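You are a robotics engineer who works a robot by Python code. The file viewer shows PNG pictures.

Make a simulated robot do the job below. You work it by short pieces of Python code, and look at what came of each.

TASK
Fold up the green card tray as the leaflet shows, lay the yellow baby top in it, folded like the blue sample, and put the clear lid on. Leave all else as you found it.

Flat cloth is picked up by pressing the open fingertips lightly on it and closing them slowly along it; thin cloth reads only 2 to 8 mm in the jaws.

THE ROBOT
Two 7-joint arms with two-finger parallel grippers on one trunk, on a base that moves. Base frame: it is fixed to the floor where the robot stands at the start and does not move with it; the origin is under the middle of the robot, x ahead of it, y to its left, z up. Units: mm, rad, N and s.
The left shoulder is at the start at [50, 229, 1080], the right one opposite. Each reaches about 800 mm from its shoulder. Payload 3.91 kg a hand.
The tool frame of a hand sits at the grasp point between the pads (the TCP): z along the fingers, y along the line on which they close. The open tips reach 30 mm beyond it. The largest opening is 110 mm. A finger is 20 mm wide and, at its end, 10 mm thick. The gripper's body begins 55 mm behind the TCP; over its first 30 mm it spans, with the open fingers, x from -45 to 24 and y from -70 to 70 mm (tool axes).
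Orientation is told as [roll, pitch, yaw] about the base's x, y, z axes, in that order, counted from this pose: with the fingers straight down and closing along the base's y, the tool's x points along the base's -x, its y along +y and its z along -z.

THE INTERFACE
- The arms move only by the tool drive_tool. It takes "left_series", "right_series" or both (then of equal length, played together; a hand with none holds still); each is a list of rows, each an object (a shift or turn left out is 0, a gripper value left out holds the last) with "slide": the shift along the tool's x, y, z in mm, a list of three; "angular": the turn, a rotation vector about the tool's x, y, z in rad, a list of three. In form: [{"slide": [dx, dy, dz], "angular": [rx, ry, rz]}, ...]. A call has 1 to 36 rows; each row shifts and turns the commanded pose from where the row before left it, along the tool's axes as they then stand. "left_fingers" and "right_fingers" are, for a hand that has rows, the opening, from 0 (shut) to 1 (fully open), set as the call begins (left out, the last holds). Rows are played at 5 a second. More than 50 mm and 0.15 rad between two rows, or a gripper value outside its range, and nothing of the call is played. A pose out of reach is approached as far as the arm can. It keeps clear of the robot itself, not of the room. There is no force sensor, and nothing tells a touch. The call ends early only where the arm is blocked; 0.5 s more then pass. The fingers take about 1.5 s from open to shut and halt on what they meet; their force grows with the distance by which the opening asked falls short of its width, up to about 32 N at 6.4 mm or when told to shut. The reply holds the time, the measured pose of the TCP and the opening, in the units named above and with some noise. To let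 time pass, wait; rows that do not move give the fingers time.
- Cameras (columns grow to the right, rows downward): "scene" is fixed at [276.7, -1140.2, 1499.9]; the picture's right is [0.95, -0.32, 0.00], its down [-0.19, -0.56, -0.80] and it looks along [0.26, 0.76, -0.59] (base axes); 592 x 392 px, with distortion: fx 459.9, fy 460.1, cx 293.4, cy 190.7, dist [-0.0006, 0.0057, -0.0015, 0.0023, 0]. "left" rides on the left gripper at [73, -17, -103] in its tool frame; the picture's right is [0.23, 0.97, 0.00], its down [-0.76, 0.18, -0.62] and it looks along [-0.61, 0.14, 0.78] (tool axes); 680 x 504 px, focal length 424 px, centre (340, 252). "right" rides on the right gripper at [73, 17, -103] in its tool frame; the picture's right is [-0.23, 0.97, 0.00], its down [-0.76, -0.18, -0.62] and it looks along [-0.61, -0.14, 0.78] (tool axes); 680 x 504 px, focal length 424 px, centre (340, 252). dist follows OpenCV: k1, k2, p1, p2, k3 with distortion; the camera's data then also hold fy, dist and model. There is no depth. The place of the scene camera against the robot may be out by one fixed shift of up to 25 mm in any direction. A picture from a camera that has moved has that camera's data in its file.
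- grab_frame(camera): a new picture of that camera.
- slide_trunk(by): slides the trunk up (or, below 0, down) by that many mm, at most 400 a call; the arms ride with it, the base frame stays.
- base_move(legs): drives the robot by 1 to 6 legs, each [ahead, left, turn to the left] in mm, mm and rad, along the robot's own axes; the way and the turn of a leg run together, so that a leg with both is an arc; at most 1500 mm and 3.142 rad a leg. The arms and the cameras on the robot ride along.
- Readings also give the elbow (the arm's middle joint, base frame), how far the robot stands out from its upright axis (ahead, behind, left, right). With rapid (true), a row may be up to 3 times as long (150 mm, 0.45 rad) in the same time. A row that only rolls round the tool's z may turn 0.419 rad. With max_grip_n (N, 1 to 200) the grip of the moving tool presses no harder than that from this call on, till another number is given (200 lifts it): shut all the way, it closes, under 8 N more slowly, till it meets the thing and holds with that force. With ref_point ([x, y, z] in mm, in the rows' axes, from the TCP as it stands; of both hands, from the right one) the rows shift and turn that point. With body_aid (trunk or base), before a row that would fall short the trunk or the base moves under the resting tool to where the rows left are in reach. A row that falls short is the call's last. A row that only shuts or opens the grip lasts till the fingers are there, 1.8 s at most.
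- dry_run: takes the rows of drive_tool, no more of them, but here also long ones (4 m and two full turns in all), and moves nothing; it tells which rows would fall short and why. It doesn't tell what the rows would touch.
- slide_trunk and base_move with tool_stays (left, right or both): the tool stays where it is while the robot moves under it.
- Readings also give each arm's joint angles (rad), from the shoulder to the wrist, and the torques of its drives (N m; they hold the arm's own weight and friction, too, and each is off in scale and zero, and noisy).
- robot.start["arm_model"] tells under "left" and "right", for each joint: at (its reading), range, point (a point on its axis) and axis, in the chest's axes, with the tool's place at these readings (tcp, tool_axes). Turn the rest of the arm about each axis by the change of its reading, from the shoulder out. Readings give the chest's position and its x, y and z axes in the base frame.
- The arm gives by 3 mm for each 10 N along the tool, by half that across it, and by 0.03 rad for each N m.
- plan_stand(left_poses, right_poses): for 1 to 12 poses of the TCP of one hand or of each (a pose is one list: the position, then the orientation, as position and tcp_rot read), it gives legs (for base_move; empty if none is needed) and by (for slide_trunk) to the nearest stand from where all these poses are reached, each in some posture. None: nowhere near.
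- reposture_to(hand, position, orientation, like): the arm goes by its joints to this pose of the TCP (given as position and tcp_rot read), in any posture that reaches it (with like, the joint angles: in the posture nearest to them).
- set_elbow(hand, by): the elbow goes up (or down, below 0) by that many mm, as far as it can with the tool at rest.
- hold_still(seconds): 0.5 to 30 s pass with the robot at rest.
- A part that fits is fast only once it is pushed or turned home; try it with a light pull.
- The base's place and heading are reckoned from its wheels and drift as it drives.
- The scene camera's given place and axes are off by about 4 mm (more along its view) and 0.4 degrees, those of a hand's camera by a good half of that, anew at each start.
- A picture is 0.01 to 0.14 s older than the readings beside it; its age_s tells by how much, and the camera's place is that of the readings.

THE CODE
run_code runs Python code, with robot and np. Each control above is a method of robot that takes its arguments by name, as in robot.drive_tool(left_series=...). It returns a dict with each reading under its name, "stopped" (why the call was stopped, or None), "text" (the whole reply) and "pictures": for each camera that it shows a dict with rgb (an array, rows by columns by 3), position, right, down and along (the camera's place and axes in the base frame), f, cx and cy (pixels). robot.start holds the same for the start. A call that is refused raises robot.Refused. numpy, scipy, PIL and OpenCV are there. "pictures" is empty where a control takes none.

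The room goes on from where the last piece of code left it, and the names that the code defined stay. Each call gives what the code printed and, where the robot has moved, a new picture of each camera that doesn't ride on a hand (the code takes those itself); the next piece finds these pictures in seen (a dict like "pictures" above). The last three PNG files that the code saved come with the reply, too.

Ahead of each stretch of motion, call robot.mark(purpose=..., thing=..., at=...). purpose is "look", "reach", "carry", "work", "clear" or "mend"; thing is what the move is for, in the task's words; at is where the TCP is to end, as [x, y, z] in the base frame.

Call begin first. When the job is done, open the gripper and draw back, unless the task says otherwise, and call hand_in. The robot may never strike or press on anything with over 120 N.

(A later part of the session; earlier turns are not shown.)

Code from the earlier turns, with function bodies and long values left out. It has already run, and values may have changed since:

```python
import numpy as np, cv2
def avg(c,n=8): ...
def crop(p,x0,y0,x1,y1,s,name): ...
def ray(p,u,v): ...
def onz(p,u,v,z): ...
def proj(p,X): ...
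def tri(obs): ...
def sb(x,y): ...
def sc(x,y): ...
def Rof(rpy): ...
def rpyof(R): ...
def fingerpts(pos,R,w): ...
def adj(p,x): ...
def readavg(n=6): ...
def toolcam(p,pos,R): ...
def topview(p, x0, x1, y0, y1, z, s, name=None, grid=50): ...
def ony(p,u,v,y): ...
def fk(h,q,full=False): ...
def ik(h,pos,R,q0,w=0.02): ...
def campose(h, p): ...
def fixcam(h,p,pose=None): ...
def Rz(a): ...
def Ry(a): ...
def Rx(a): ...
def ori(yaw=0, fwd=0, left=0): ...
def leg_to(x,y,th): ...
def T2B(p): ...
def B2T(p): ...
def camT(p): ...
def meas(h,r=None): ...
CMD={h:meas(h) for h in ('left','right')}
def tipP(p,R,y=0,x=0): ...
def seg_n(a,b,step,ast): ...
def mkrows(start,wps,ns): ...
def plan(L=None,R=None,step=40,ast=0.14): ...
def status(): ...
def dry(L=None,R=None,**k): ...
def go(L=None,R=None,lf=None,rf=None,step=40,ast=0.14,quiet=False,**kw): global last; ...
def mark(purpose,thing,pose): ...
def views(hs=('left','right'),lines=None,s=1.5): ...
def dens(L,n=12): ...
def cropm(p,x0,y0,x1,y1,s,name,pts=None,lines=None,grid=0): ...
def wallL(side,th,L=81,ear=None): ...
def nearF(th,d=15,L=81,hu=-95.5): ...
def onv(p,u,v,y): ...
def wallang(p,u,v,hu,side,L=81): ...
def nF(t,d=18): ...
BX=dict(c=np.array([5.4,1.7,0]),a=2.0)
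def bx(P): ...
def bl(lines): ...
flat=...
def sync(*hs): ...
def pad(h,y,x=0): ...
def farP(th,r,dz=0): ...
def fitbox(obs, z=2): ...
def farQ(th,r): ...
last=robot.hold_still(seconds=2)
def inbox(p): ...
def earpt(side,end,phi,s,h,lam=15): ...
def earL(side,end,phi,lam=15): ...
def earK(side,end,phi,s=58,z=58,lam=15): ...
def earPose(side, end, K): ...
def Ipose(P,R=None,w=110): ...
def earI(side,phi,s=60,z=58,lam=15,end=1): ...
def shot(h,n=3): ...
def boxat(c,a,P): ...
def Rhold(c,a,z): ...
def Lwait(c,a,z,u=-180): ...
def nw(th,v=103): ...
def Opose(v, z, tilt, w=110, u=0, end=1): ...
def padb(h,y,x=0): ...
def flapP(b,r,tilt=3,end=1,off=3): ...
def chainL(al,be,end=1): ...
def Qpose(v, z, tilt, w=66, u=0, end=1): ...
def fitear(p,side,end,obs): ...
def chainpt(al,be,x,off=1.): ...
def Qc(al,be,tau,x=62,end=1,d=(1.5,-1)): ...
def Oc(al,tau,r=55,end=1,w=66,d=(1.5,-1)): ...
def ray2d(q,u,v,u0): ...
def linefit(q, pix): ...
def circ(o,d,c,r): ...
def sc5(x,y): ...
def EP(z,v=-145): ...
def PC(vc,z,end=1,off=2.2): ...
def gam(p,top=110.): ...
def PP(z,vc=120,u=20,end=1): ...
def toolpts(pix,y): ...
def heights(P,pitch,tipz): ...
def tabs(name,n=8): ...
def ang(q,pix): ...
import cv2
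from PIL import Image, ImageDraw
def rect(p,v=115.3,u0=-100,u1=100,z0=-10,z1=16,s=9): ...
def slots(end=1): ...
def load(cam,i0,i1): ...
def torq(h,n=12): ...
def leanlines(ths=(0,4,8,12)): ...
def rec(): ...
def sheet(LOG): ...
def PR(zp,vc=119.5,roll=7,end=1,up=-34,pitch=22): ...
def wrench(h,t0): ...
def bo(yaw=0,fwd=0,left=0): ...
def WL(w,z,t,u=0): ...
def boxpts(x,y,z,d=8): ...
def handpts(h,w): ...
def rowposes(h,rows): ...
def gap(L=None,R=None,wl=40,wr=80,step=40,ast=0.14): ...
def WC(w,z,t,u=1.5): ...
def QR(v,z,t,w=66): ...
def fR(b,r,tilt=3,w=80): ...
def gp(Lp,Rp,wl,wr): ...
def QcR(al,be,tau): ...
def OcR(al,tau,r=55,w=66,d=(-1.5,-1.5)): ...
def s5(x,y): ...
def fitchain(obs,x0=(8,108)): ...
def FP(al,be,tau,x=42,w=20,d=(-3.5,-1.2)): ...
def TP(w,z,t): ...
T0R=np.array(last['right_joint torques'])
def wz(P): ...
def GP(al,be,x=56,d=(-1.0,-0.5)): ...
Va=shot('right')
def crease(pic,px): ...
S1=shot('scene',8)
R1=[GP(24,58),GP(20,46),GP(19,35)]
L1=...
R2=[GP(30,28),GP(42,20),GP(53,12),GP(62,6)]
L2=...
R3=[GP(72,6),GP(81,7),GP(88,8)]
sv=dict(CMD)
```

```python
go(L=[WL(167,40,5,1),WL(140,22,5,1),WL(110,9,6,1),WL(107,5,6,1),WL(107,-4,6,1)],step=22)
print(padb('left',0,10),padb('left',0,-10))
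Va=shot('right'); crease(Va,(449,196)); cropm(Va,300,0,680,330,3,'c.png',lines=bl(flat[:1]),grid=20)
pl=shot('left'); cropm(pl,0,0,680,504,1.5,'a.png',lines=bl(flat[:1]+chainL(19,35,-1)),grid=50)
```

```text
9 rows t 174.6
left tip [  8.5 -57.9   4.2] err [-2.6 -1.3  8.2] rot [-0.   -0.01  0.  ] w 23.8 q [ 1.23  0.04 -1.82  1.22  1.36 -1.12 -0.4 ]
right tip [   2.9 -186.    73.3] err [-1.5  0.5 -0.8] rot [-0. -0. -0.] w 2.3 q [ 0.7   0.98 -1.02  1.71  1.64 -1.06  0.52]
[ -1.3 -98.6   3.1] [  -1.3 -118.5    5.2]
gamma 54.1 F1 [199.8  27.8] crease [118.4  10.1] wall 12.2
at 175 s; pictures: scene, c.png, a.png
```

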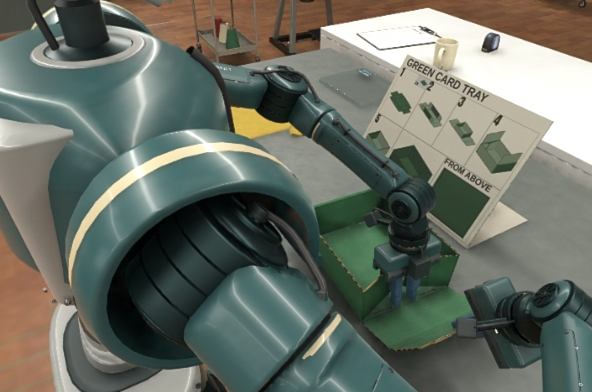

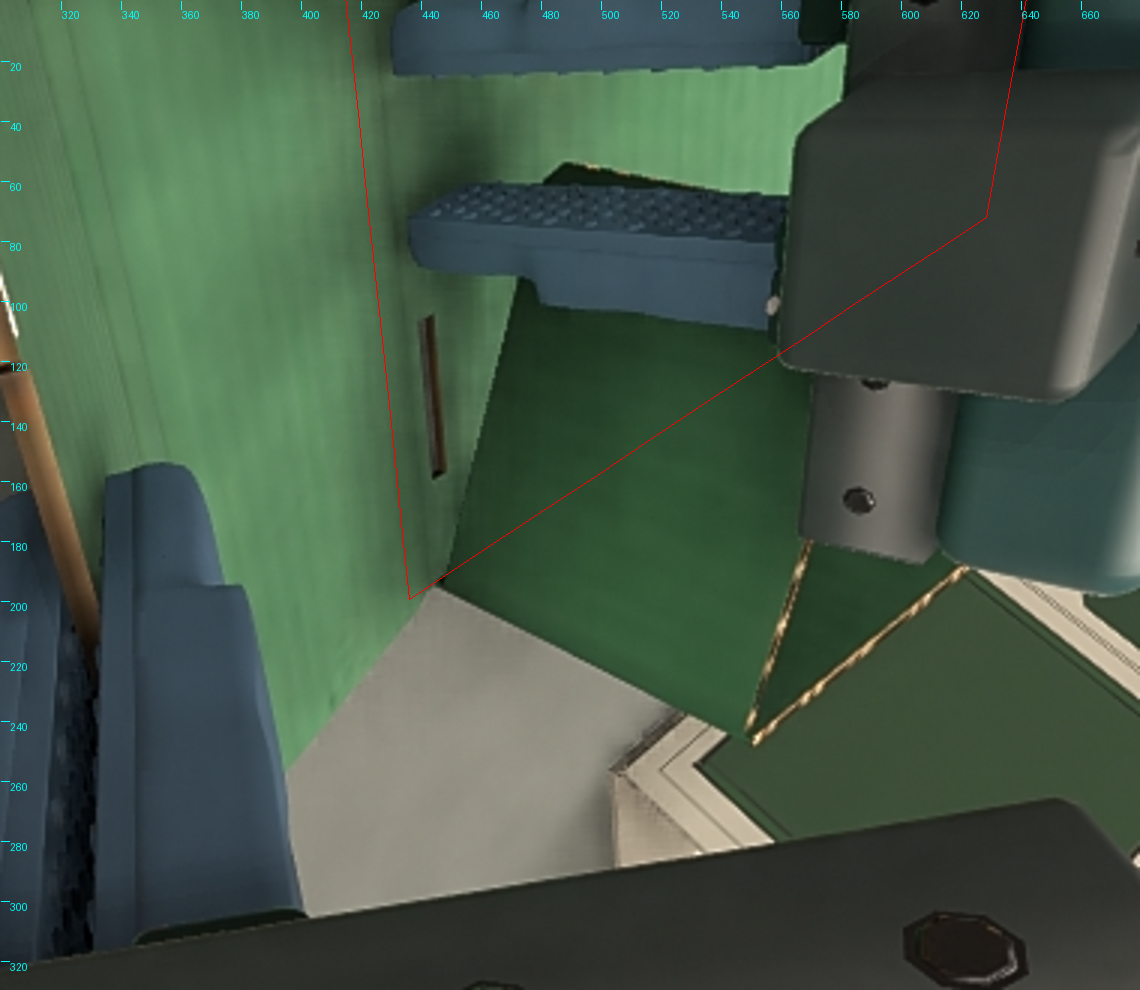

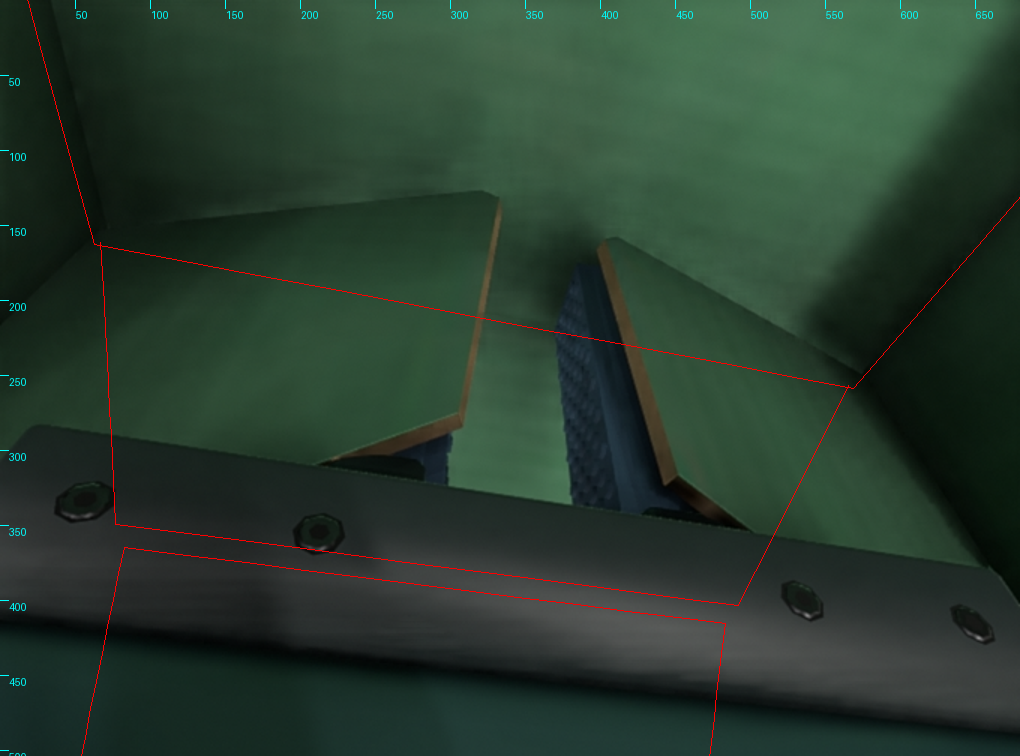

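```python
BX['c']=bx([0,2.7,0])
R2=[GP(30,28),GP(42,20),GP(52,12),GP(60,5)]
print(gap(None,R2,24,3,step=16))
mark('work','right end wall of the green card tray',R2[-1])
go(R=R2,step=16); print(padb('left',0,10),wrench('right',T0R))
V=views(lines=bl(flat[:1]+chainL(60,5,-1)))
```

```text
[78, 72, 65, 55, 48, 40, 28]
7 rows t 176.4
left tip [  8.5 -58.1   4.1] err [-2.6 -1.6  8.1] rot [ 0. -0. -0.] w 23.8 q [ 1.23  0.04 -1.82  1.22  1.36 -1.12 -0.4 ]
right tip [   5.7 -140.4  125.6] err [-2.1 -4.1 -0.4] rot [-0.02 -0.   -0.01] w 2.6 q [ 0.92  0.85 -1.09  1.85  1.4  -1.31  0.94]
[  -1.4 -101.5    3. ] [ -5.2 -11.2   3.4]
at 176 s; pictures: scene, a.png, b.png
```

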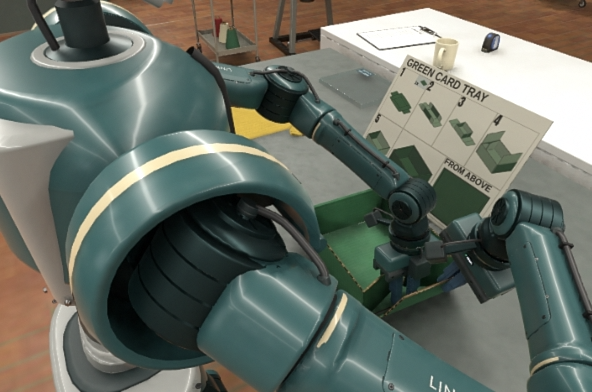

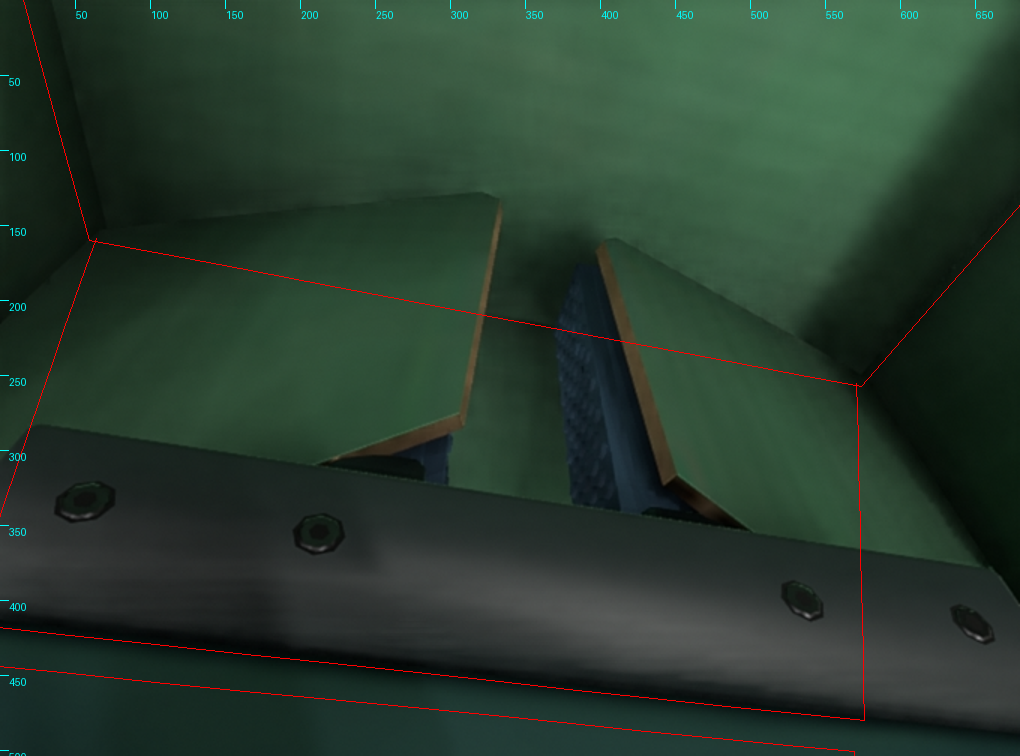

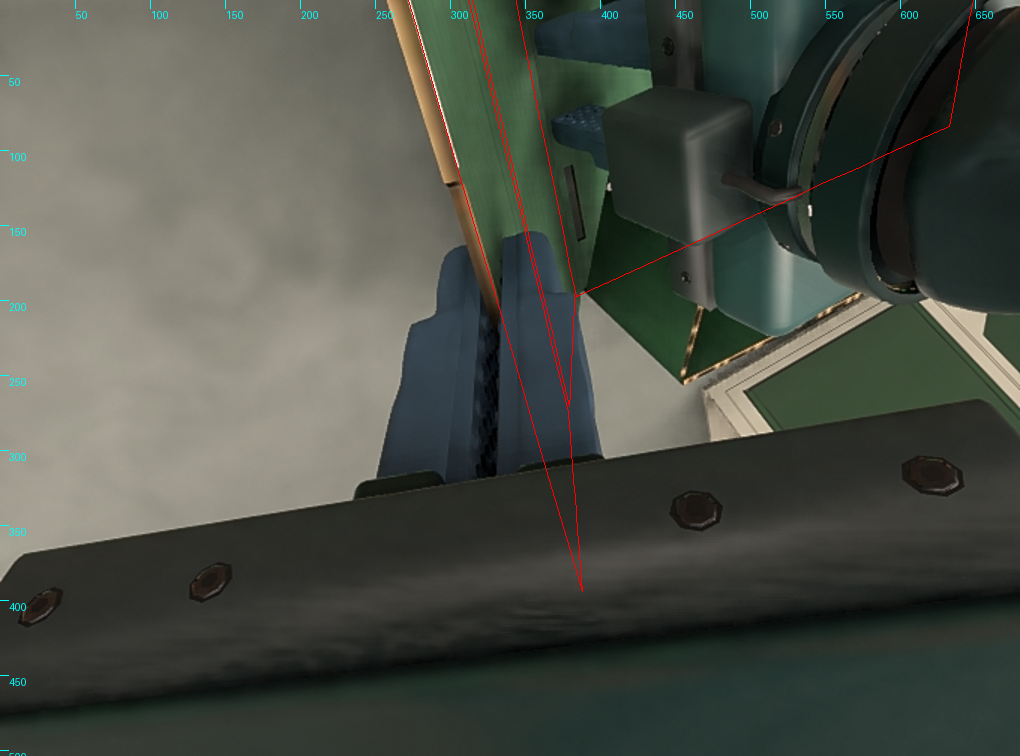

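```python
L2=[WL(108,10,6,1),WL(115,35,11,1),WL(118,62,15,1),WL(110,88,16,1),WL(60,92,14,1),WL(5,55,8,1),WL(-28,18,5,1)]
print(gap(L2,None,24,3,step=28))
mark('reach','floor of the green card tray',L2[-1])
go(L=L2[:4],step=25,quiet=True); go(L=L2[4:],lf=60,step=40)
Va=shot('right'); cropm(Va,200,0,680,330,2.5,'a.png',lines=bl(flat[:1]+chainL(60,5,-1)),grid=20)
S1=shot('scene',8); cropm(S1,290,170,510,350,6,'c.png',lines=bl(flat[:1]),grid=20)
```

```text
[28, 35, 38, 41, 62, 84, 101, 116, 131, 146, 159]
6 rows t 179.9
left tip [18.  80.7 19. ] err [-2.1 -0.1  1. ] rot [-0. -0. -0.] w 59.4 q [ 1.29  0.45 -1.83  1.52  1.36 -1.1  -0.5 ]
right tip [   6.2 -138.6  126.2] err [-1.5 -2.8 -0. ] rot [-0.    0.   -0.01] w 2.6 q [ 0.91  0.85 -1.08  1.85  1.41 -1.29  0.93]
at 180 s; pictures: scene, a.png, c.png
```

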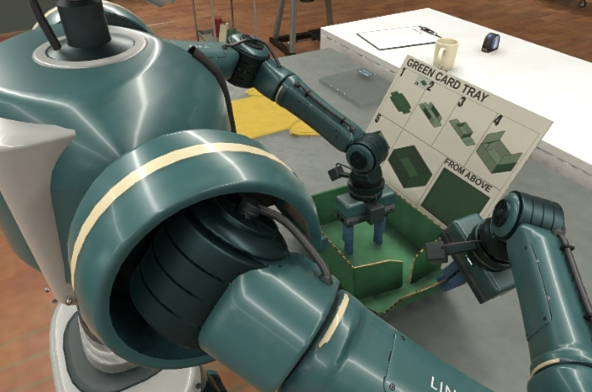

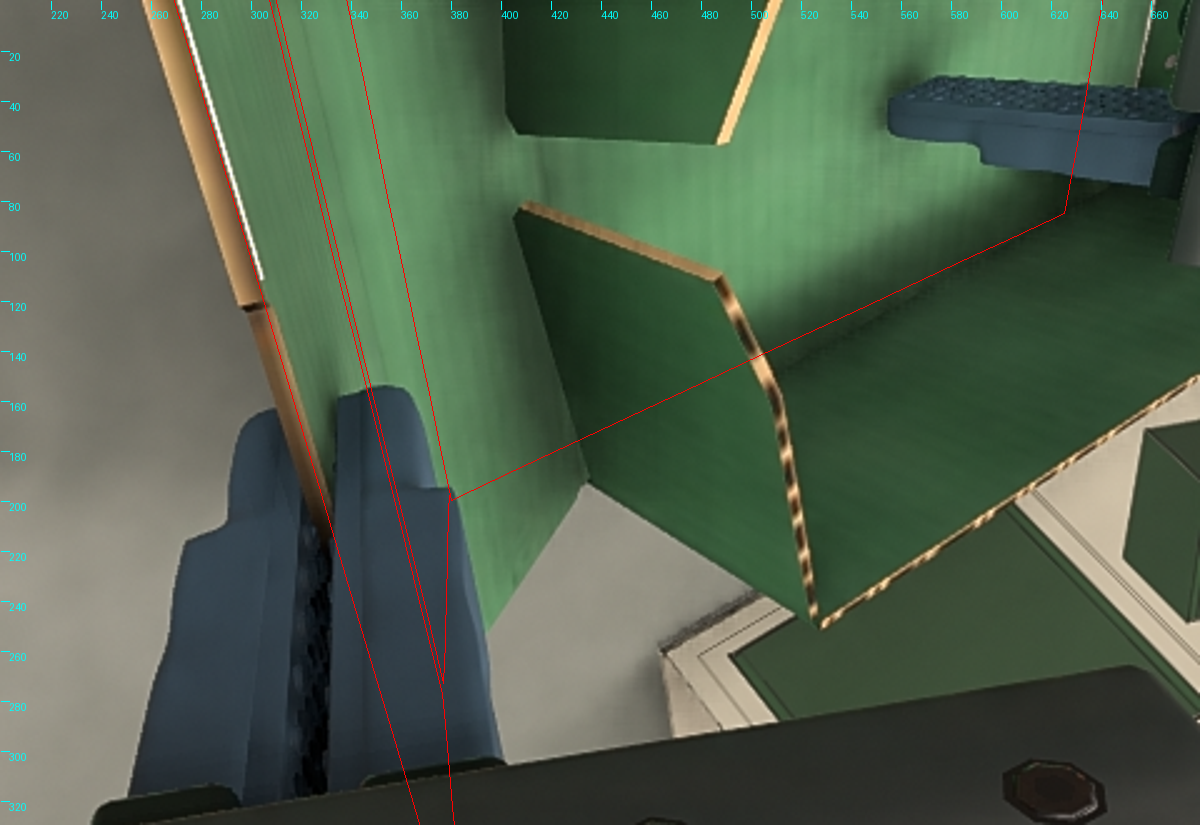

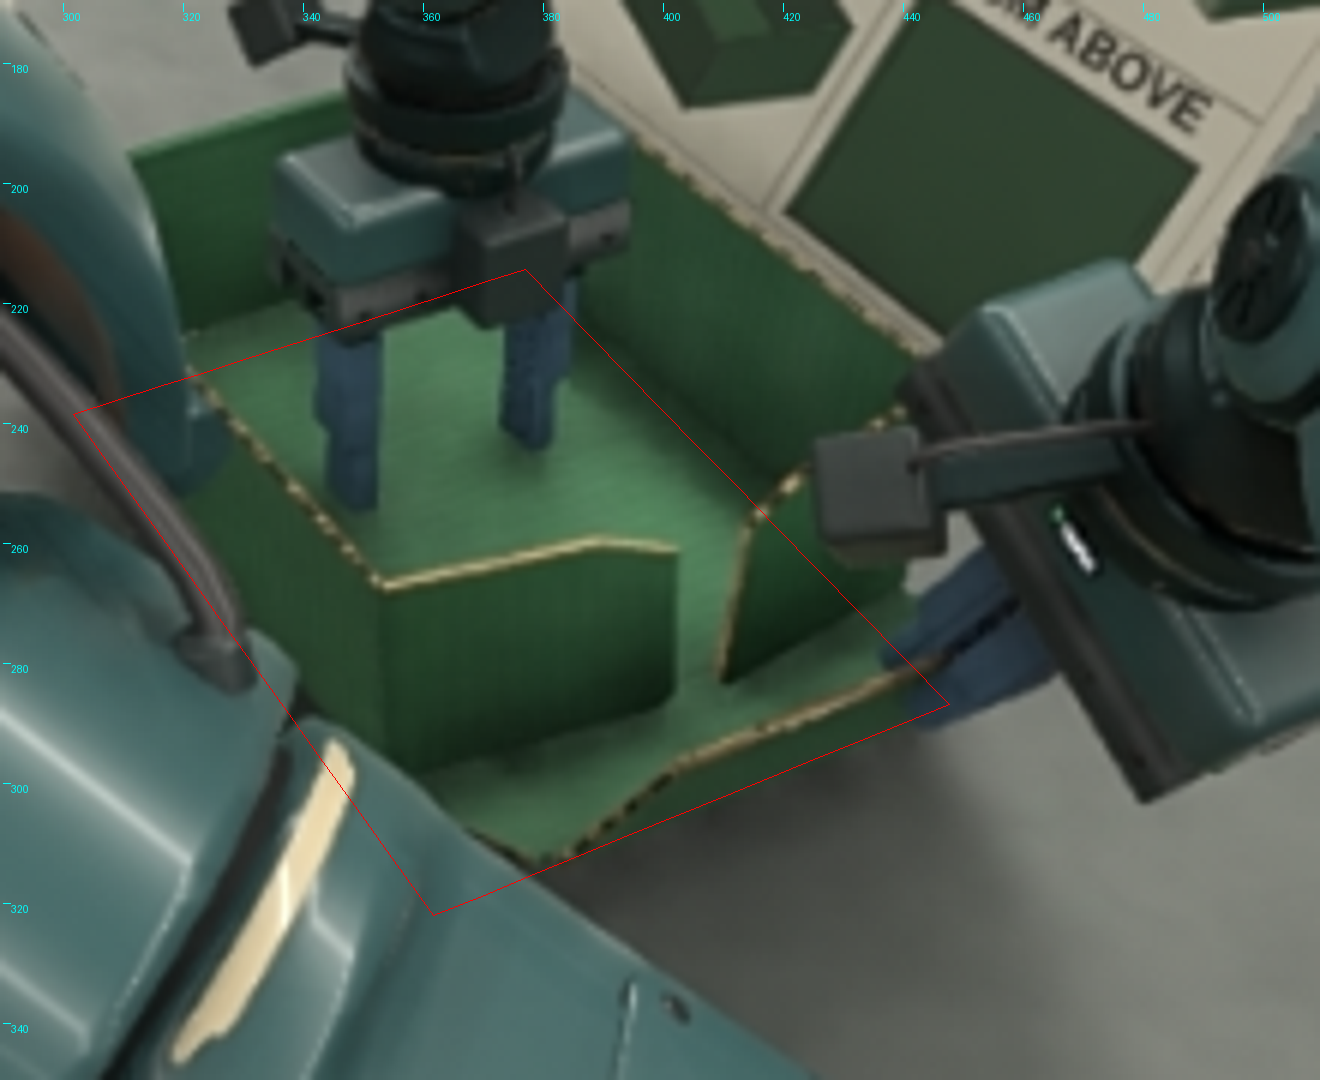

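```python
def crease(pic,px,be=28):
    qr=inbox(pic); tipn=wz(padb('right',0)); p_,R_=meas('right'); zax=wz(Rz(BX['a']).T@R_[:,2])
    g=np.degrees(np.arctan2(-zax[1],-zax[0])); F2=tipn+zax*(56-3.4); F1=F2-6.7*np.array([np.cos(np.radians(g-be/2)),np.sin(np.radians(g-be/2))])
    o,d=ray(qr,*px); d2=wz(d); C=circ(wz(o),d2/np.linalg.norm(d2),F1,83.3)[1]
    print('gamma',round(g,1),'F1',F1.round(1),'crease',C.round(1),'wall',np.degrees(np.arctan2(*(F1-C)[::-1])).round(1)); return F1,C
F1,C=crease(Va,(432,192))
qr=inbox(Va); q=inbox(S1)
def s6(x,y): return 290+(x+.5)/6-.5,170+(y+.5)/6-.5
for a,b in [((488,57),s6(678,549)),((486,110),s6(747,531)),((405,84),s6(722,683)),((405,53),s6(675,692))]:
    print(tri([(qr,*a),(q,*b)]) if True else '')
```

```text
gamma 65.1 F1 [165.6  73.3] crease [94.7 29.5] wall 31.7
(array([ -12.15, -104.15,  102.35]), [np.float64(0.1280246307844312), np.float64(0.1280246307843809)])
(array([   8.12, -109.24,  106.12]), [np.float64(0.1529815473895888), np.float64(0.15298154738964367)])
(array([   6.51, -113.75,   46.03]), [np.float64(0.3745213018813732), np.float64(0.3745213018813949)])
(array([  -9.12, -111.37,   46.73]), [np.float64(0.11850541796529378), np.float64(0.11850541796530797)])
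at 180 s; pictures: none, as the robot has not moved
```

```python
BX['c']=bx([0,27.5,0])
mark('mend','right end wall of the green card tray',GP(34,38))
go(R=[GP(25,41)],L=[WL(-30,10,5,1)],step=15,quiet=True)
go(L=[WL(-30,-7,5,1)],step=8); print(padb('left',0,10))
T0R=np.array(last['right_joint torques']); E=[]
def ears():
    a=shot('right',4); E.append(a); crease(a,(432,192),40) if False else None
    ims=[cv2.resize(e['rgb'][0:280,340:560],None,fx=2,fy=2,interpolation=cv2.INTER_CUBIC) for e in E[-4:]]
    Image.fromarray(np.hstack(ims)).save('a.png')
ears()
go(R=[GP(29,40)],step=3,quiet=True); print(wrench('right',T0R),padb('left',0,10)); ears()
go(R=[GP(33,39)],step=3); print(wrench('right',T0R),padb('left',0,10)); ears()
cropm(E[-1],200,0,680,330,2.5,'b.png',lines=bl(flat[:1]+chainL(33,39,-1)+[earL(1,-1,80,5),earL(-1,-1,80,5)]),grid=20)
```

```text
3 rows t 182.1
left tip [ 22.4 109.1   3.9] err [ 0.4 -1.2 10.9] rot [-0. -0. -0.] w 59.9 q [ 1.26  0.5  -1.84  1.51  1.36 -1.08 -0.57]
right tip [   6.6 -144.3   88.4] err [-0.7 -1.5 -0.1] rot [ 0. -0. -0.] w 2.6 q [ 0.87  0.84 -1.14  1.79  1.37 -1.22  0.88]
[ 1.5 38.8  3. ]
[ 1.1  1.3 -5.2] [-0.1 40.   2.9]
4 rows t 184.4
left tip [ 21.5 108.5   4.3] err [-0.6 -1.9 11.3] rot [ 0.   -0.   -0.01] w 59.9 q [ 1.27  0.5  -1.84  1.51  1.36 -1.08 -0.57]
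right tip [   5.2 -133.4  101.1] err [-2.7 -1.5 -0. ] rot [-0.01  0.   -0.01] w 2.6 q [ 0.95  0.78 -1.18  1.82  1.3  -1.35  1.01]
[-0.9 -7.5 -4.5] [ 0.8 38.2  3.5]
at 184 s; pictures: scene, a.png, b.png
```

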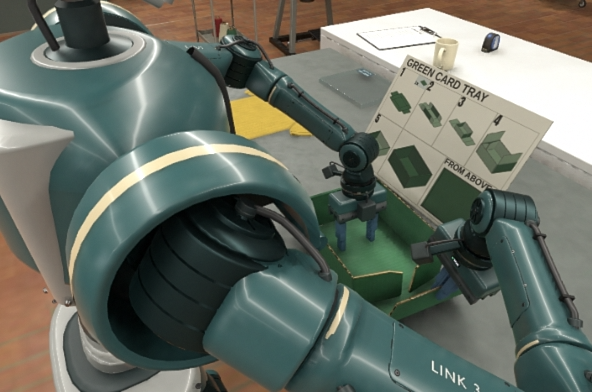

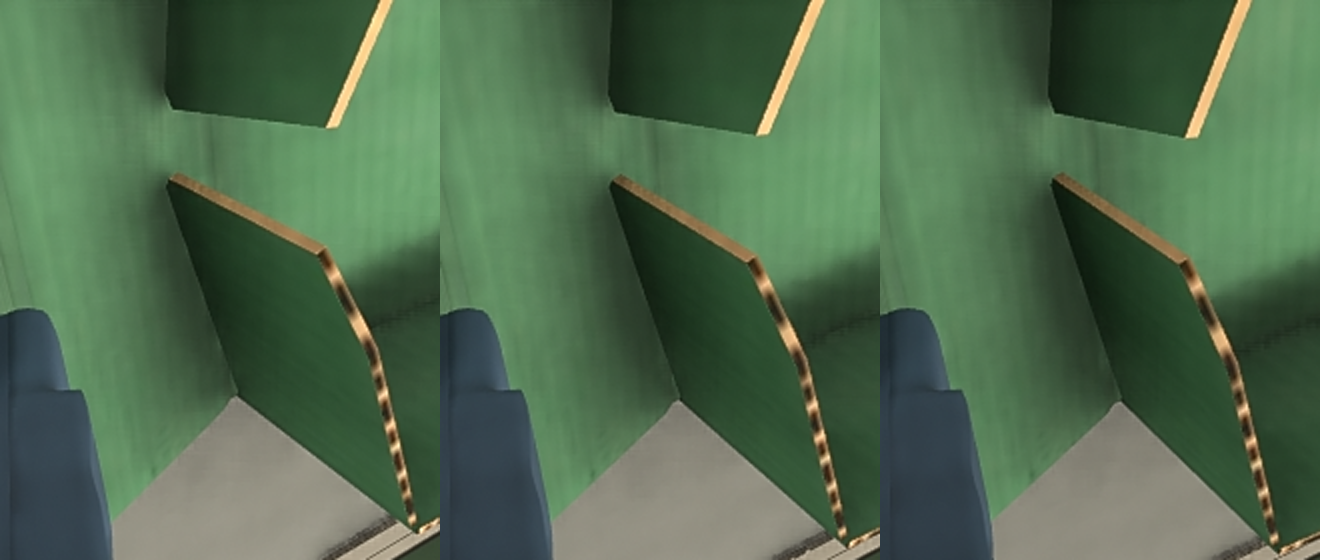

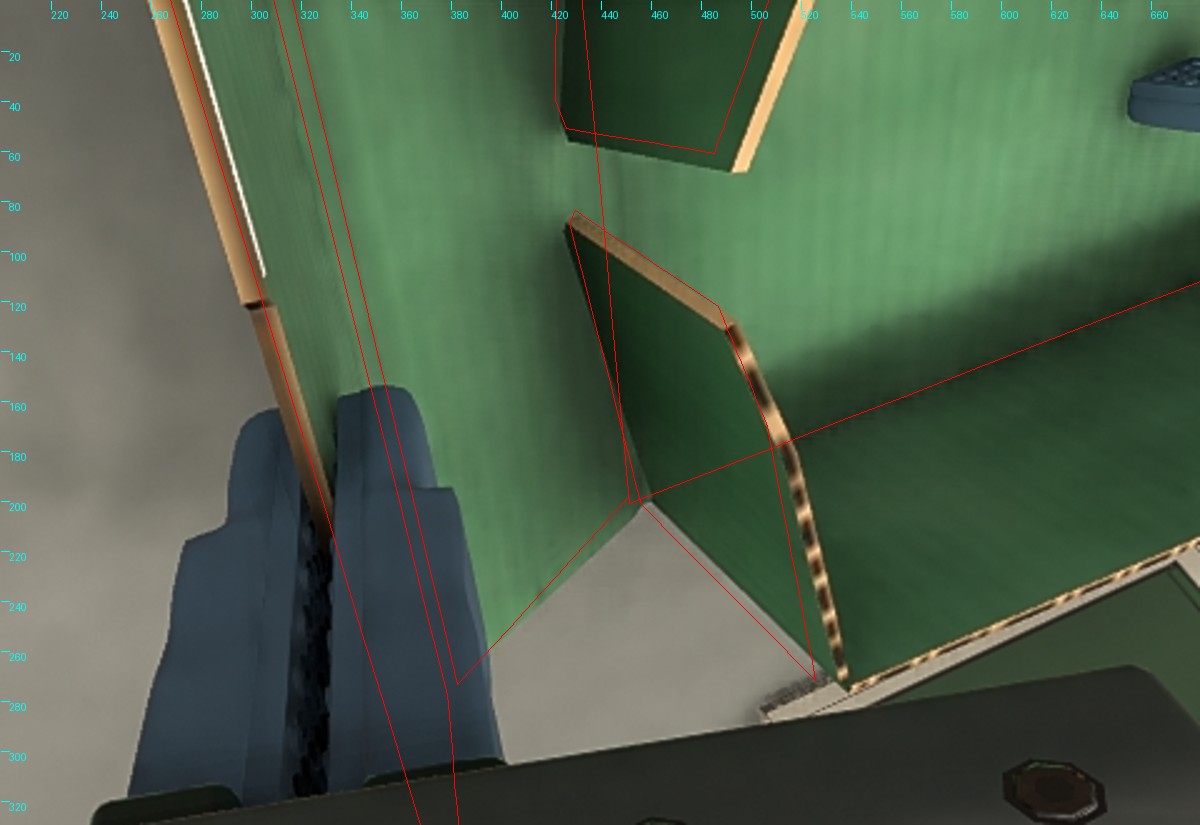

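```python
E=E[-1:]
last=robot.hold_still(seconds=3); ears(); print(wrench('right',T0R),padb('left',0,10)); 
crease(E[-1],(457,201),40)
d=np.abs(E[-1]['rgb'].astype(float)-E[0]['rgb'].astype(float)).sum(2); Image.fromarray(np.clip(d*2,0,255).astype(np.uint8)).resize((1360,1008)).save('b.png')
```

```text
[-0.4 -0.6  0.1] [-0.6 39.7  4. ]
gamma 71.8 F1 [192.2  48.3] crease [117.6  11.2] wall 26.4
at 187 s; pictures: scene, a.png, b.png
```

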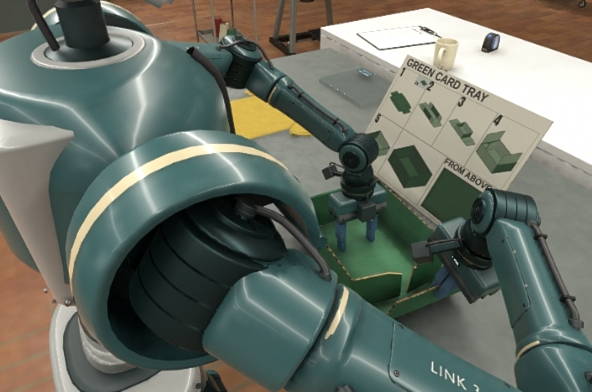

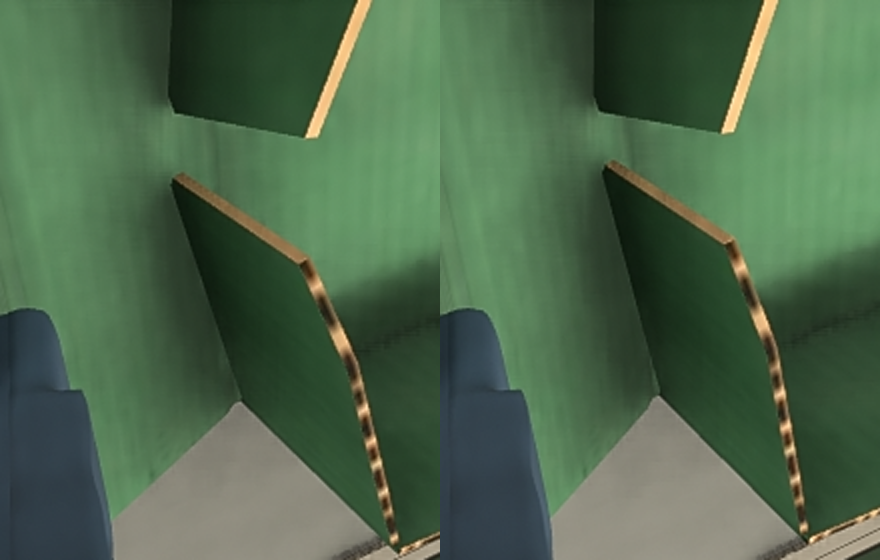

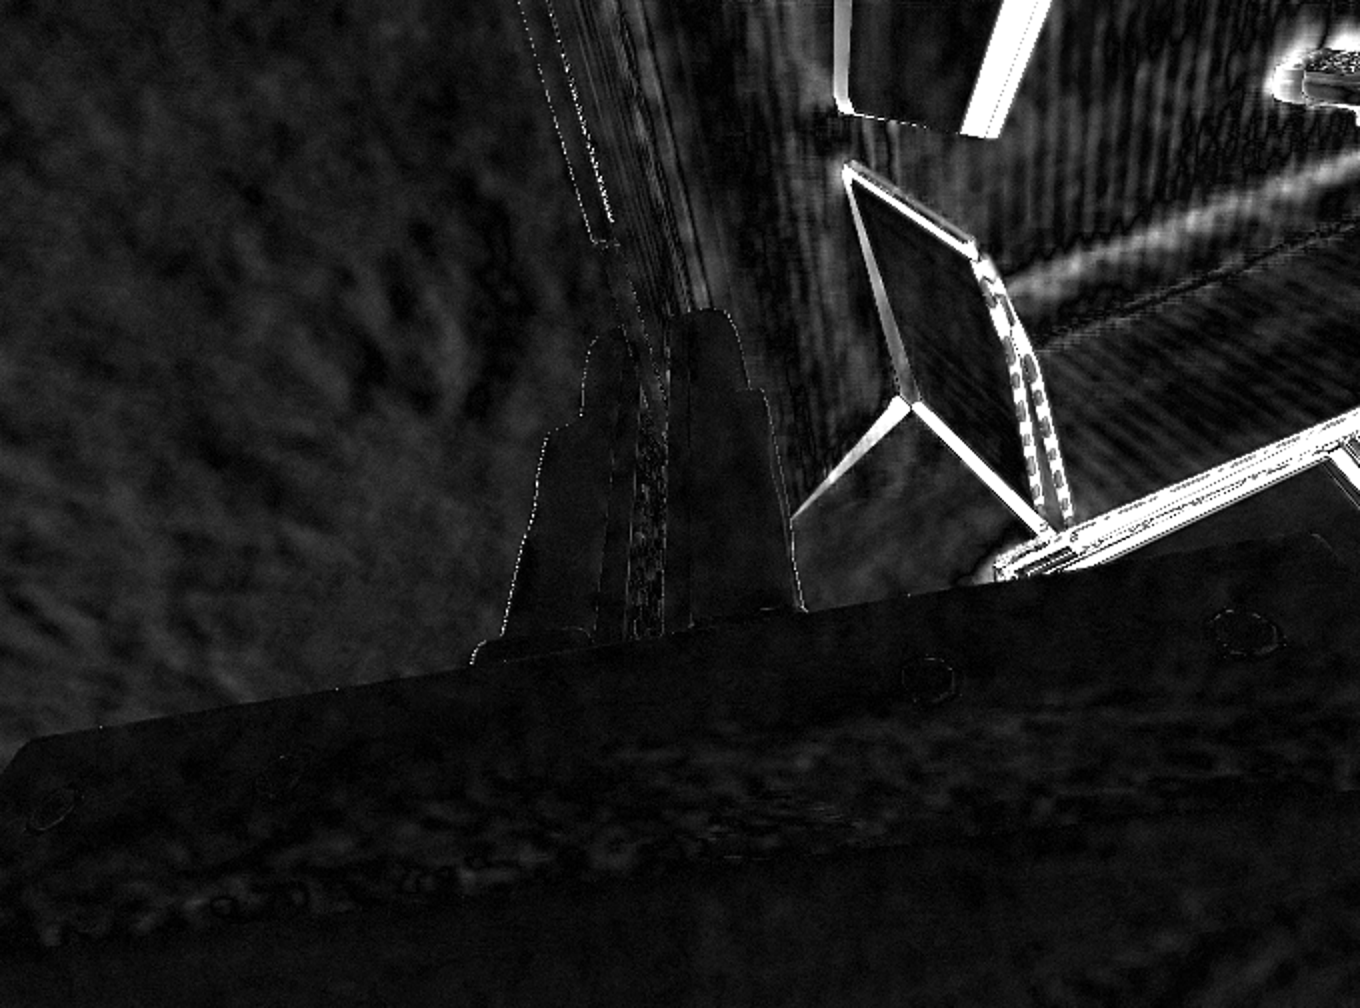

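```python
crease(E[-1],(448,198),40)
E=E[-1:]
go(R=[GP(37,38)],step=2.5,quiet=True); print(wrench('right',T0R),padb('left',0,10)); ears()
F=wrench('right',T0R)
if np.hypot(F[1],F[2])<11:
    go(R=[GP(44,35)],step=4,quiet=True); print(wrench('right',T0R),padb('left',0,10)); ears()
cropm(E[-1],200,0,680,330,2.5,'b.png',lines=bl(flat[:1]+chainL(44,35,-1)+[earL(1,-1,84,4),earL(-1,-1,84,4)]),grid=20)
```

```text
gamma 71.8 F1 [192.2  48.3] crease [121.    5.1] wall 31.2
[-2.7 -1.9 -0.2] [-0.6 39.7  4. ]
[-4.6 -7.1  0.8] [-0.6 39.7  4. ]
at 190 s; pictures: scene, a.png, b.png
```

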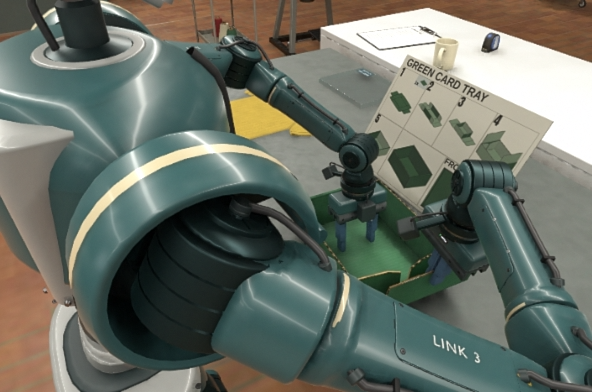

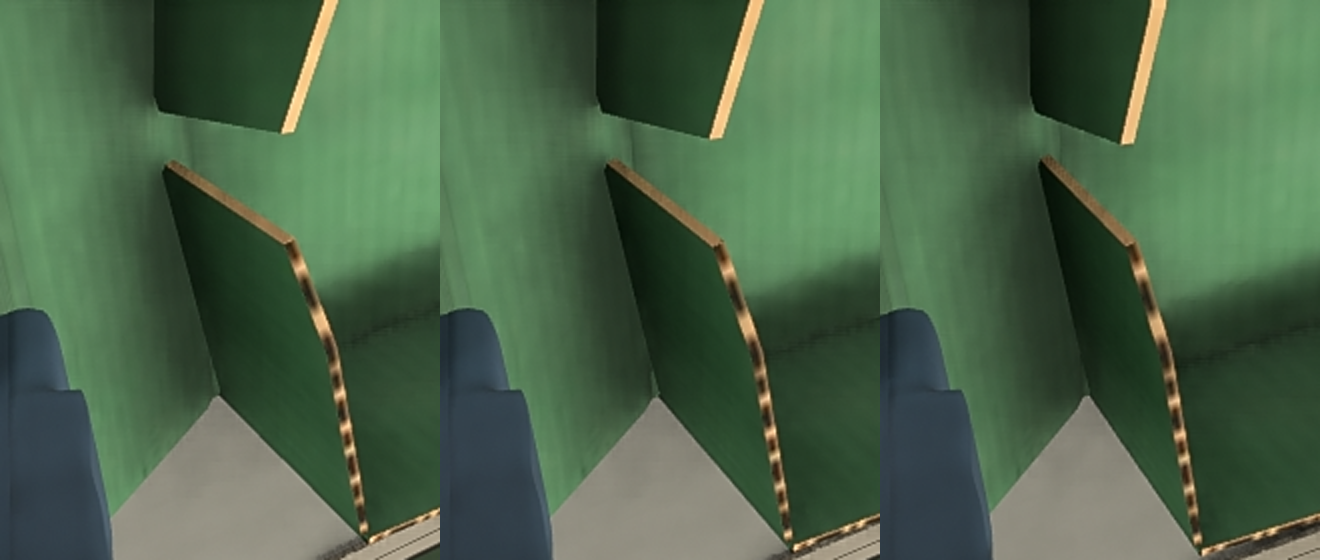

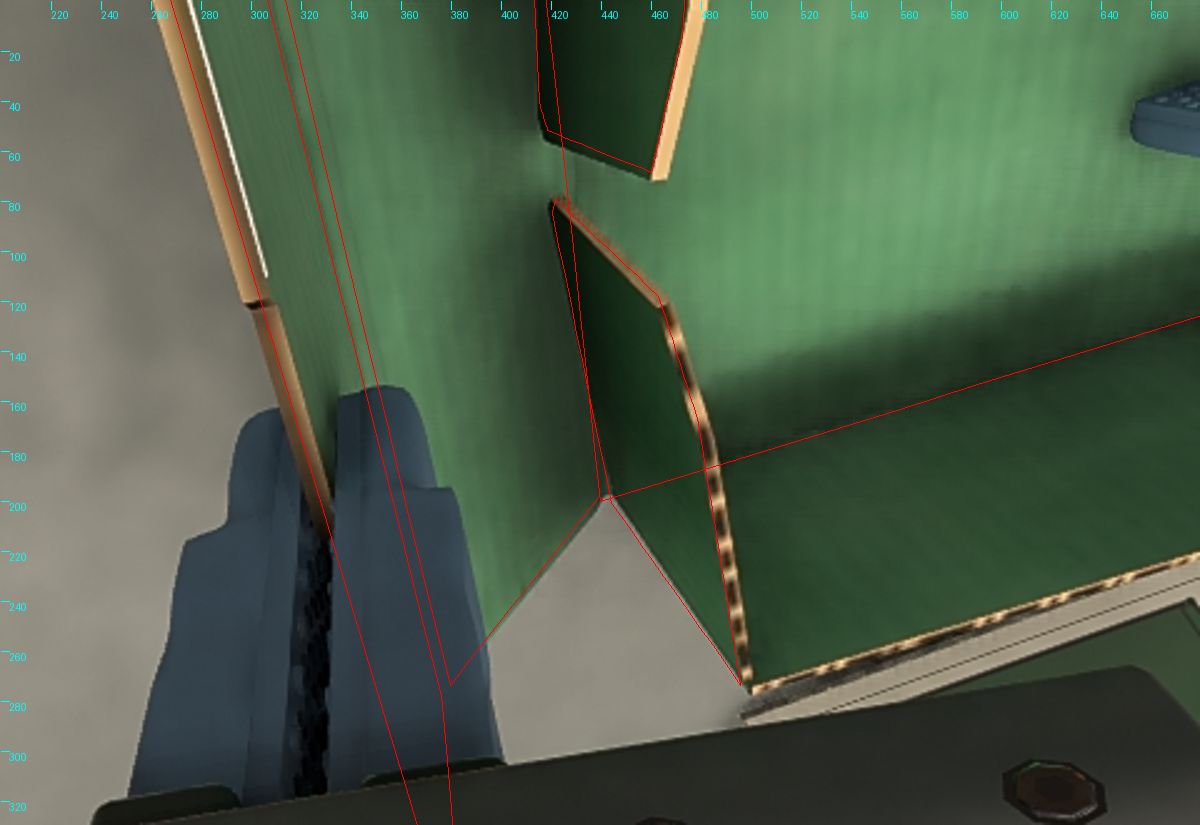

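```python
R3=[GP(55,28),GP(67,21),GP(78,14),GP(86,10)]
print(gap(None,R3,60,3,step=20))
mark('work','right end wall of the green card tray',R3[-1])
go(R=R3,step=18); print(wrench('right',T0R),padb('left',0,10))
Va=shot('right'); cropm(Va,200,0,680,330,2.5,'c.png',lines=bl(flat[:1]+chainL(86,10,-1)),grid=20)
R4=[TP(140,158,2),TP(195,185,14),TP(255,165,30)]
mark('reach','right inner wall of the green card tray',R4[-1])
go(R=[CMD['right']],rf=40,max_grip_n=200,quiet=True)
go(R=R4,rf=66,step=35)
V=views(lines=bl(flat[:1]+chainL(45,30,-1)))
```

```text
[131, 120, 106, 92, 79, 66, 44]
8 rows t 191.8
left tip [ 20.2 110.1   4.9] err [-1.9 -0.1 11.9] rot [-0.   -0.   -0.01] w 59.9 q [ 1.26  0.5  -1.84  1.51  1.36 -1.08 -0.58]
right tip [ 11.1 -42.7 144.6] err [-2.7 -0.7  2. ] rot [-0.01  0.   -0.01] w 2.8 q [ 1.2   0.28 -1.34  1.59  1.19 -1.8   1.31]
[ -3.9 -17.9   1.5] [-0.6 39.7  4. ]
6 rows t 195.3
left tip [ 20.2 110.1   4.9] err [-1.9 -0.1 11.9] rot [-0.   -0.   -0.01] w 59.9 q [ 1.26  0.5  -1.84  1.51  1.36 -1.08 -0.58]
right tip [   2.5 -175.4  168.2] err [-2.8 -1.2  3.1] rot [ 0. -0. -0.] w 65.7 q [ 0.87  0.99 -0.95  1.88  1.58 -1.3   0.8 ]
at 195 s; pictures: scene, c.png, a.png, b.png
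```

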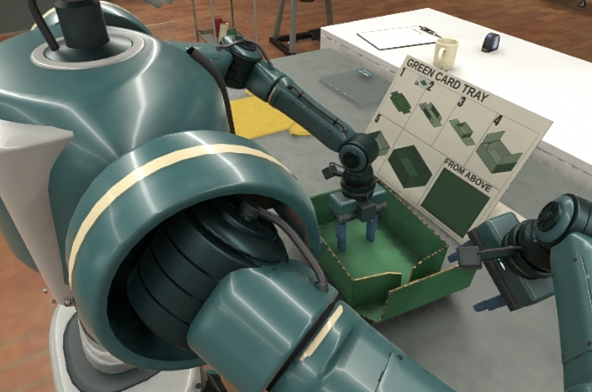

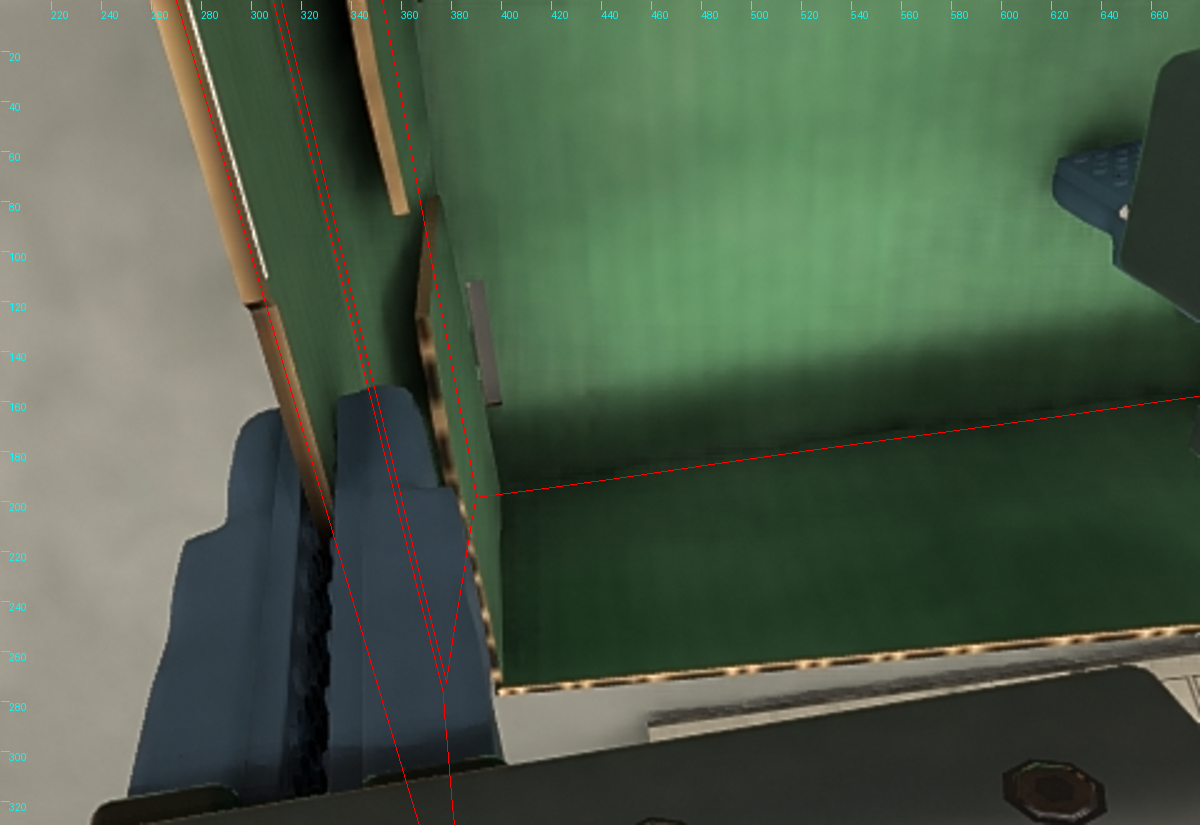

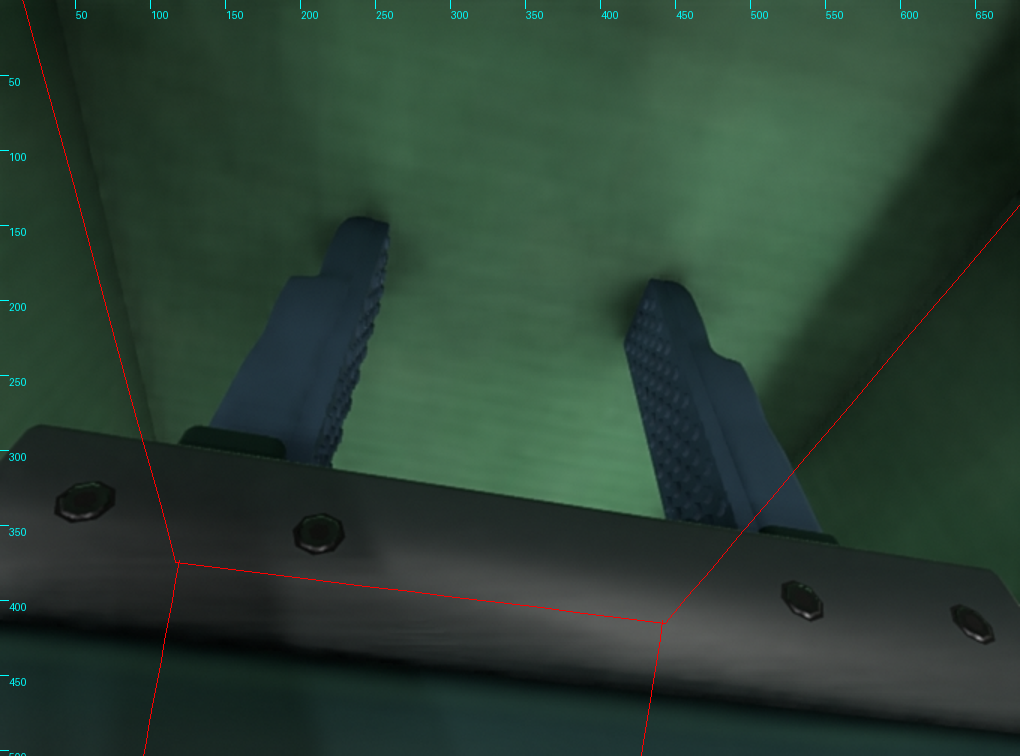

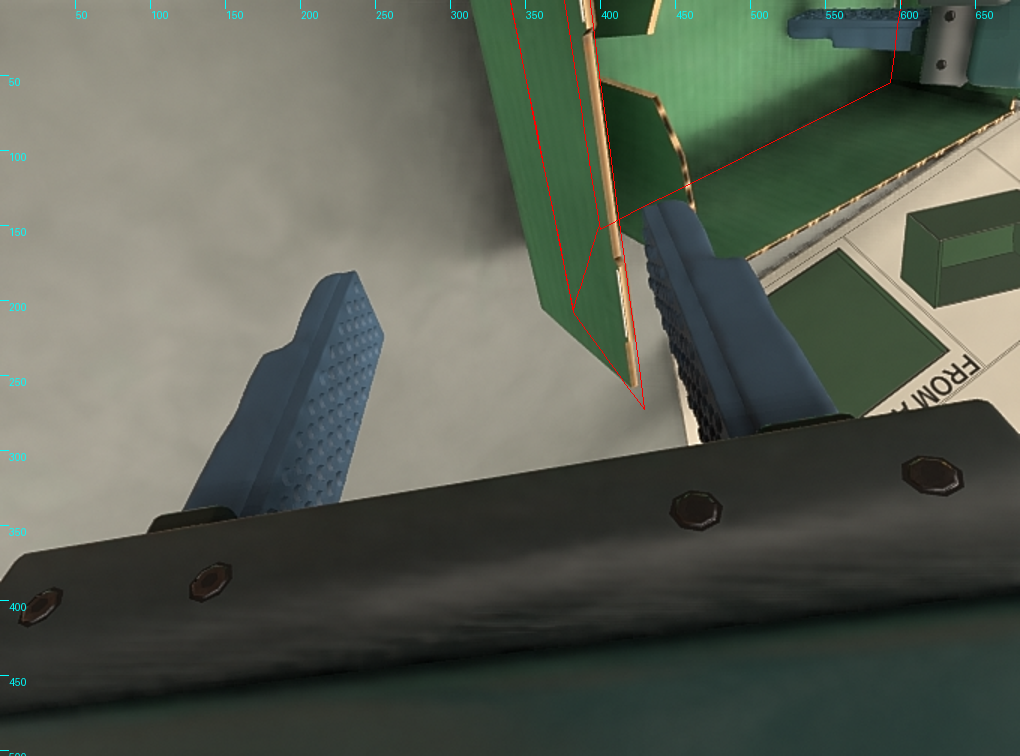

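```python
S1=shot('scene',8); qr=inbox(V['right']); q=inbox(S1)
print('slot',onz(inbox(Va),389,112,2),onz(inbox(Va),397,161,2))
print(ray2d(qr,361,204,95),ray2d(qr,422,257,91))
AB=fitchain([(qr,408,140,'edge'),(qr,420,245,'edge'),(qr,335,90,'f2'),(qr,358,195,'f2')],x0=(36,48))
cropm(V['right'],250,0,560,300,3.5,'a.png',lines=bl(chainL(*AB,-1)),grid=20)
cropm(S1,290,170,510,350,6,'c.png',lines=bl(flat[:1]+chainL(*AB,-1)),grid=20)
```

```text
slot [  32.67 -113.36    2.  ] [  68.25 -113.51    2.  ]
[  95.   -192.05   48.18] [  91.   -200.68  130.37]
alpha,beta [34.7 49.8] [ 0.7 -0.7  0.6 -0.6]
at 195 s; pictures: a.png, c.png
```

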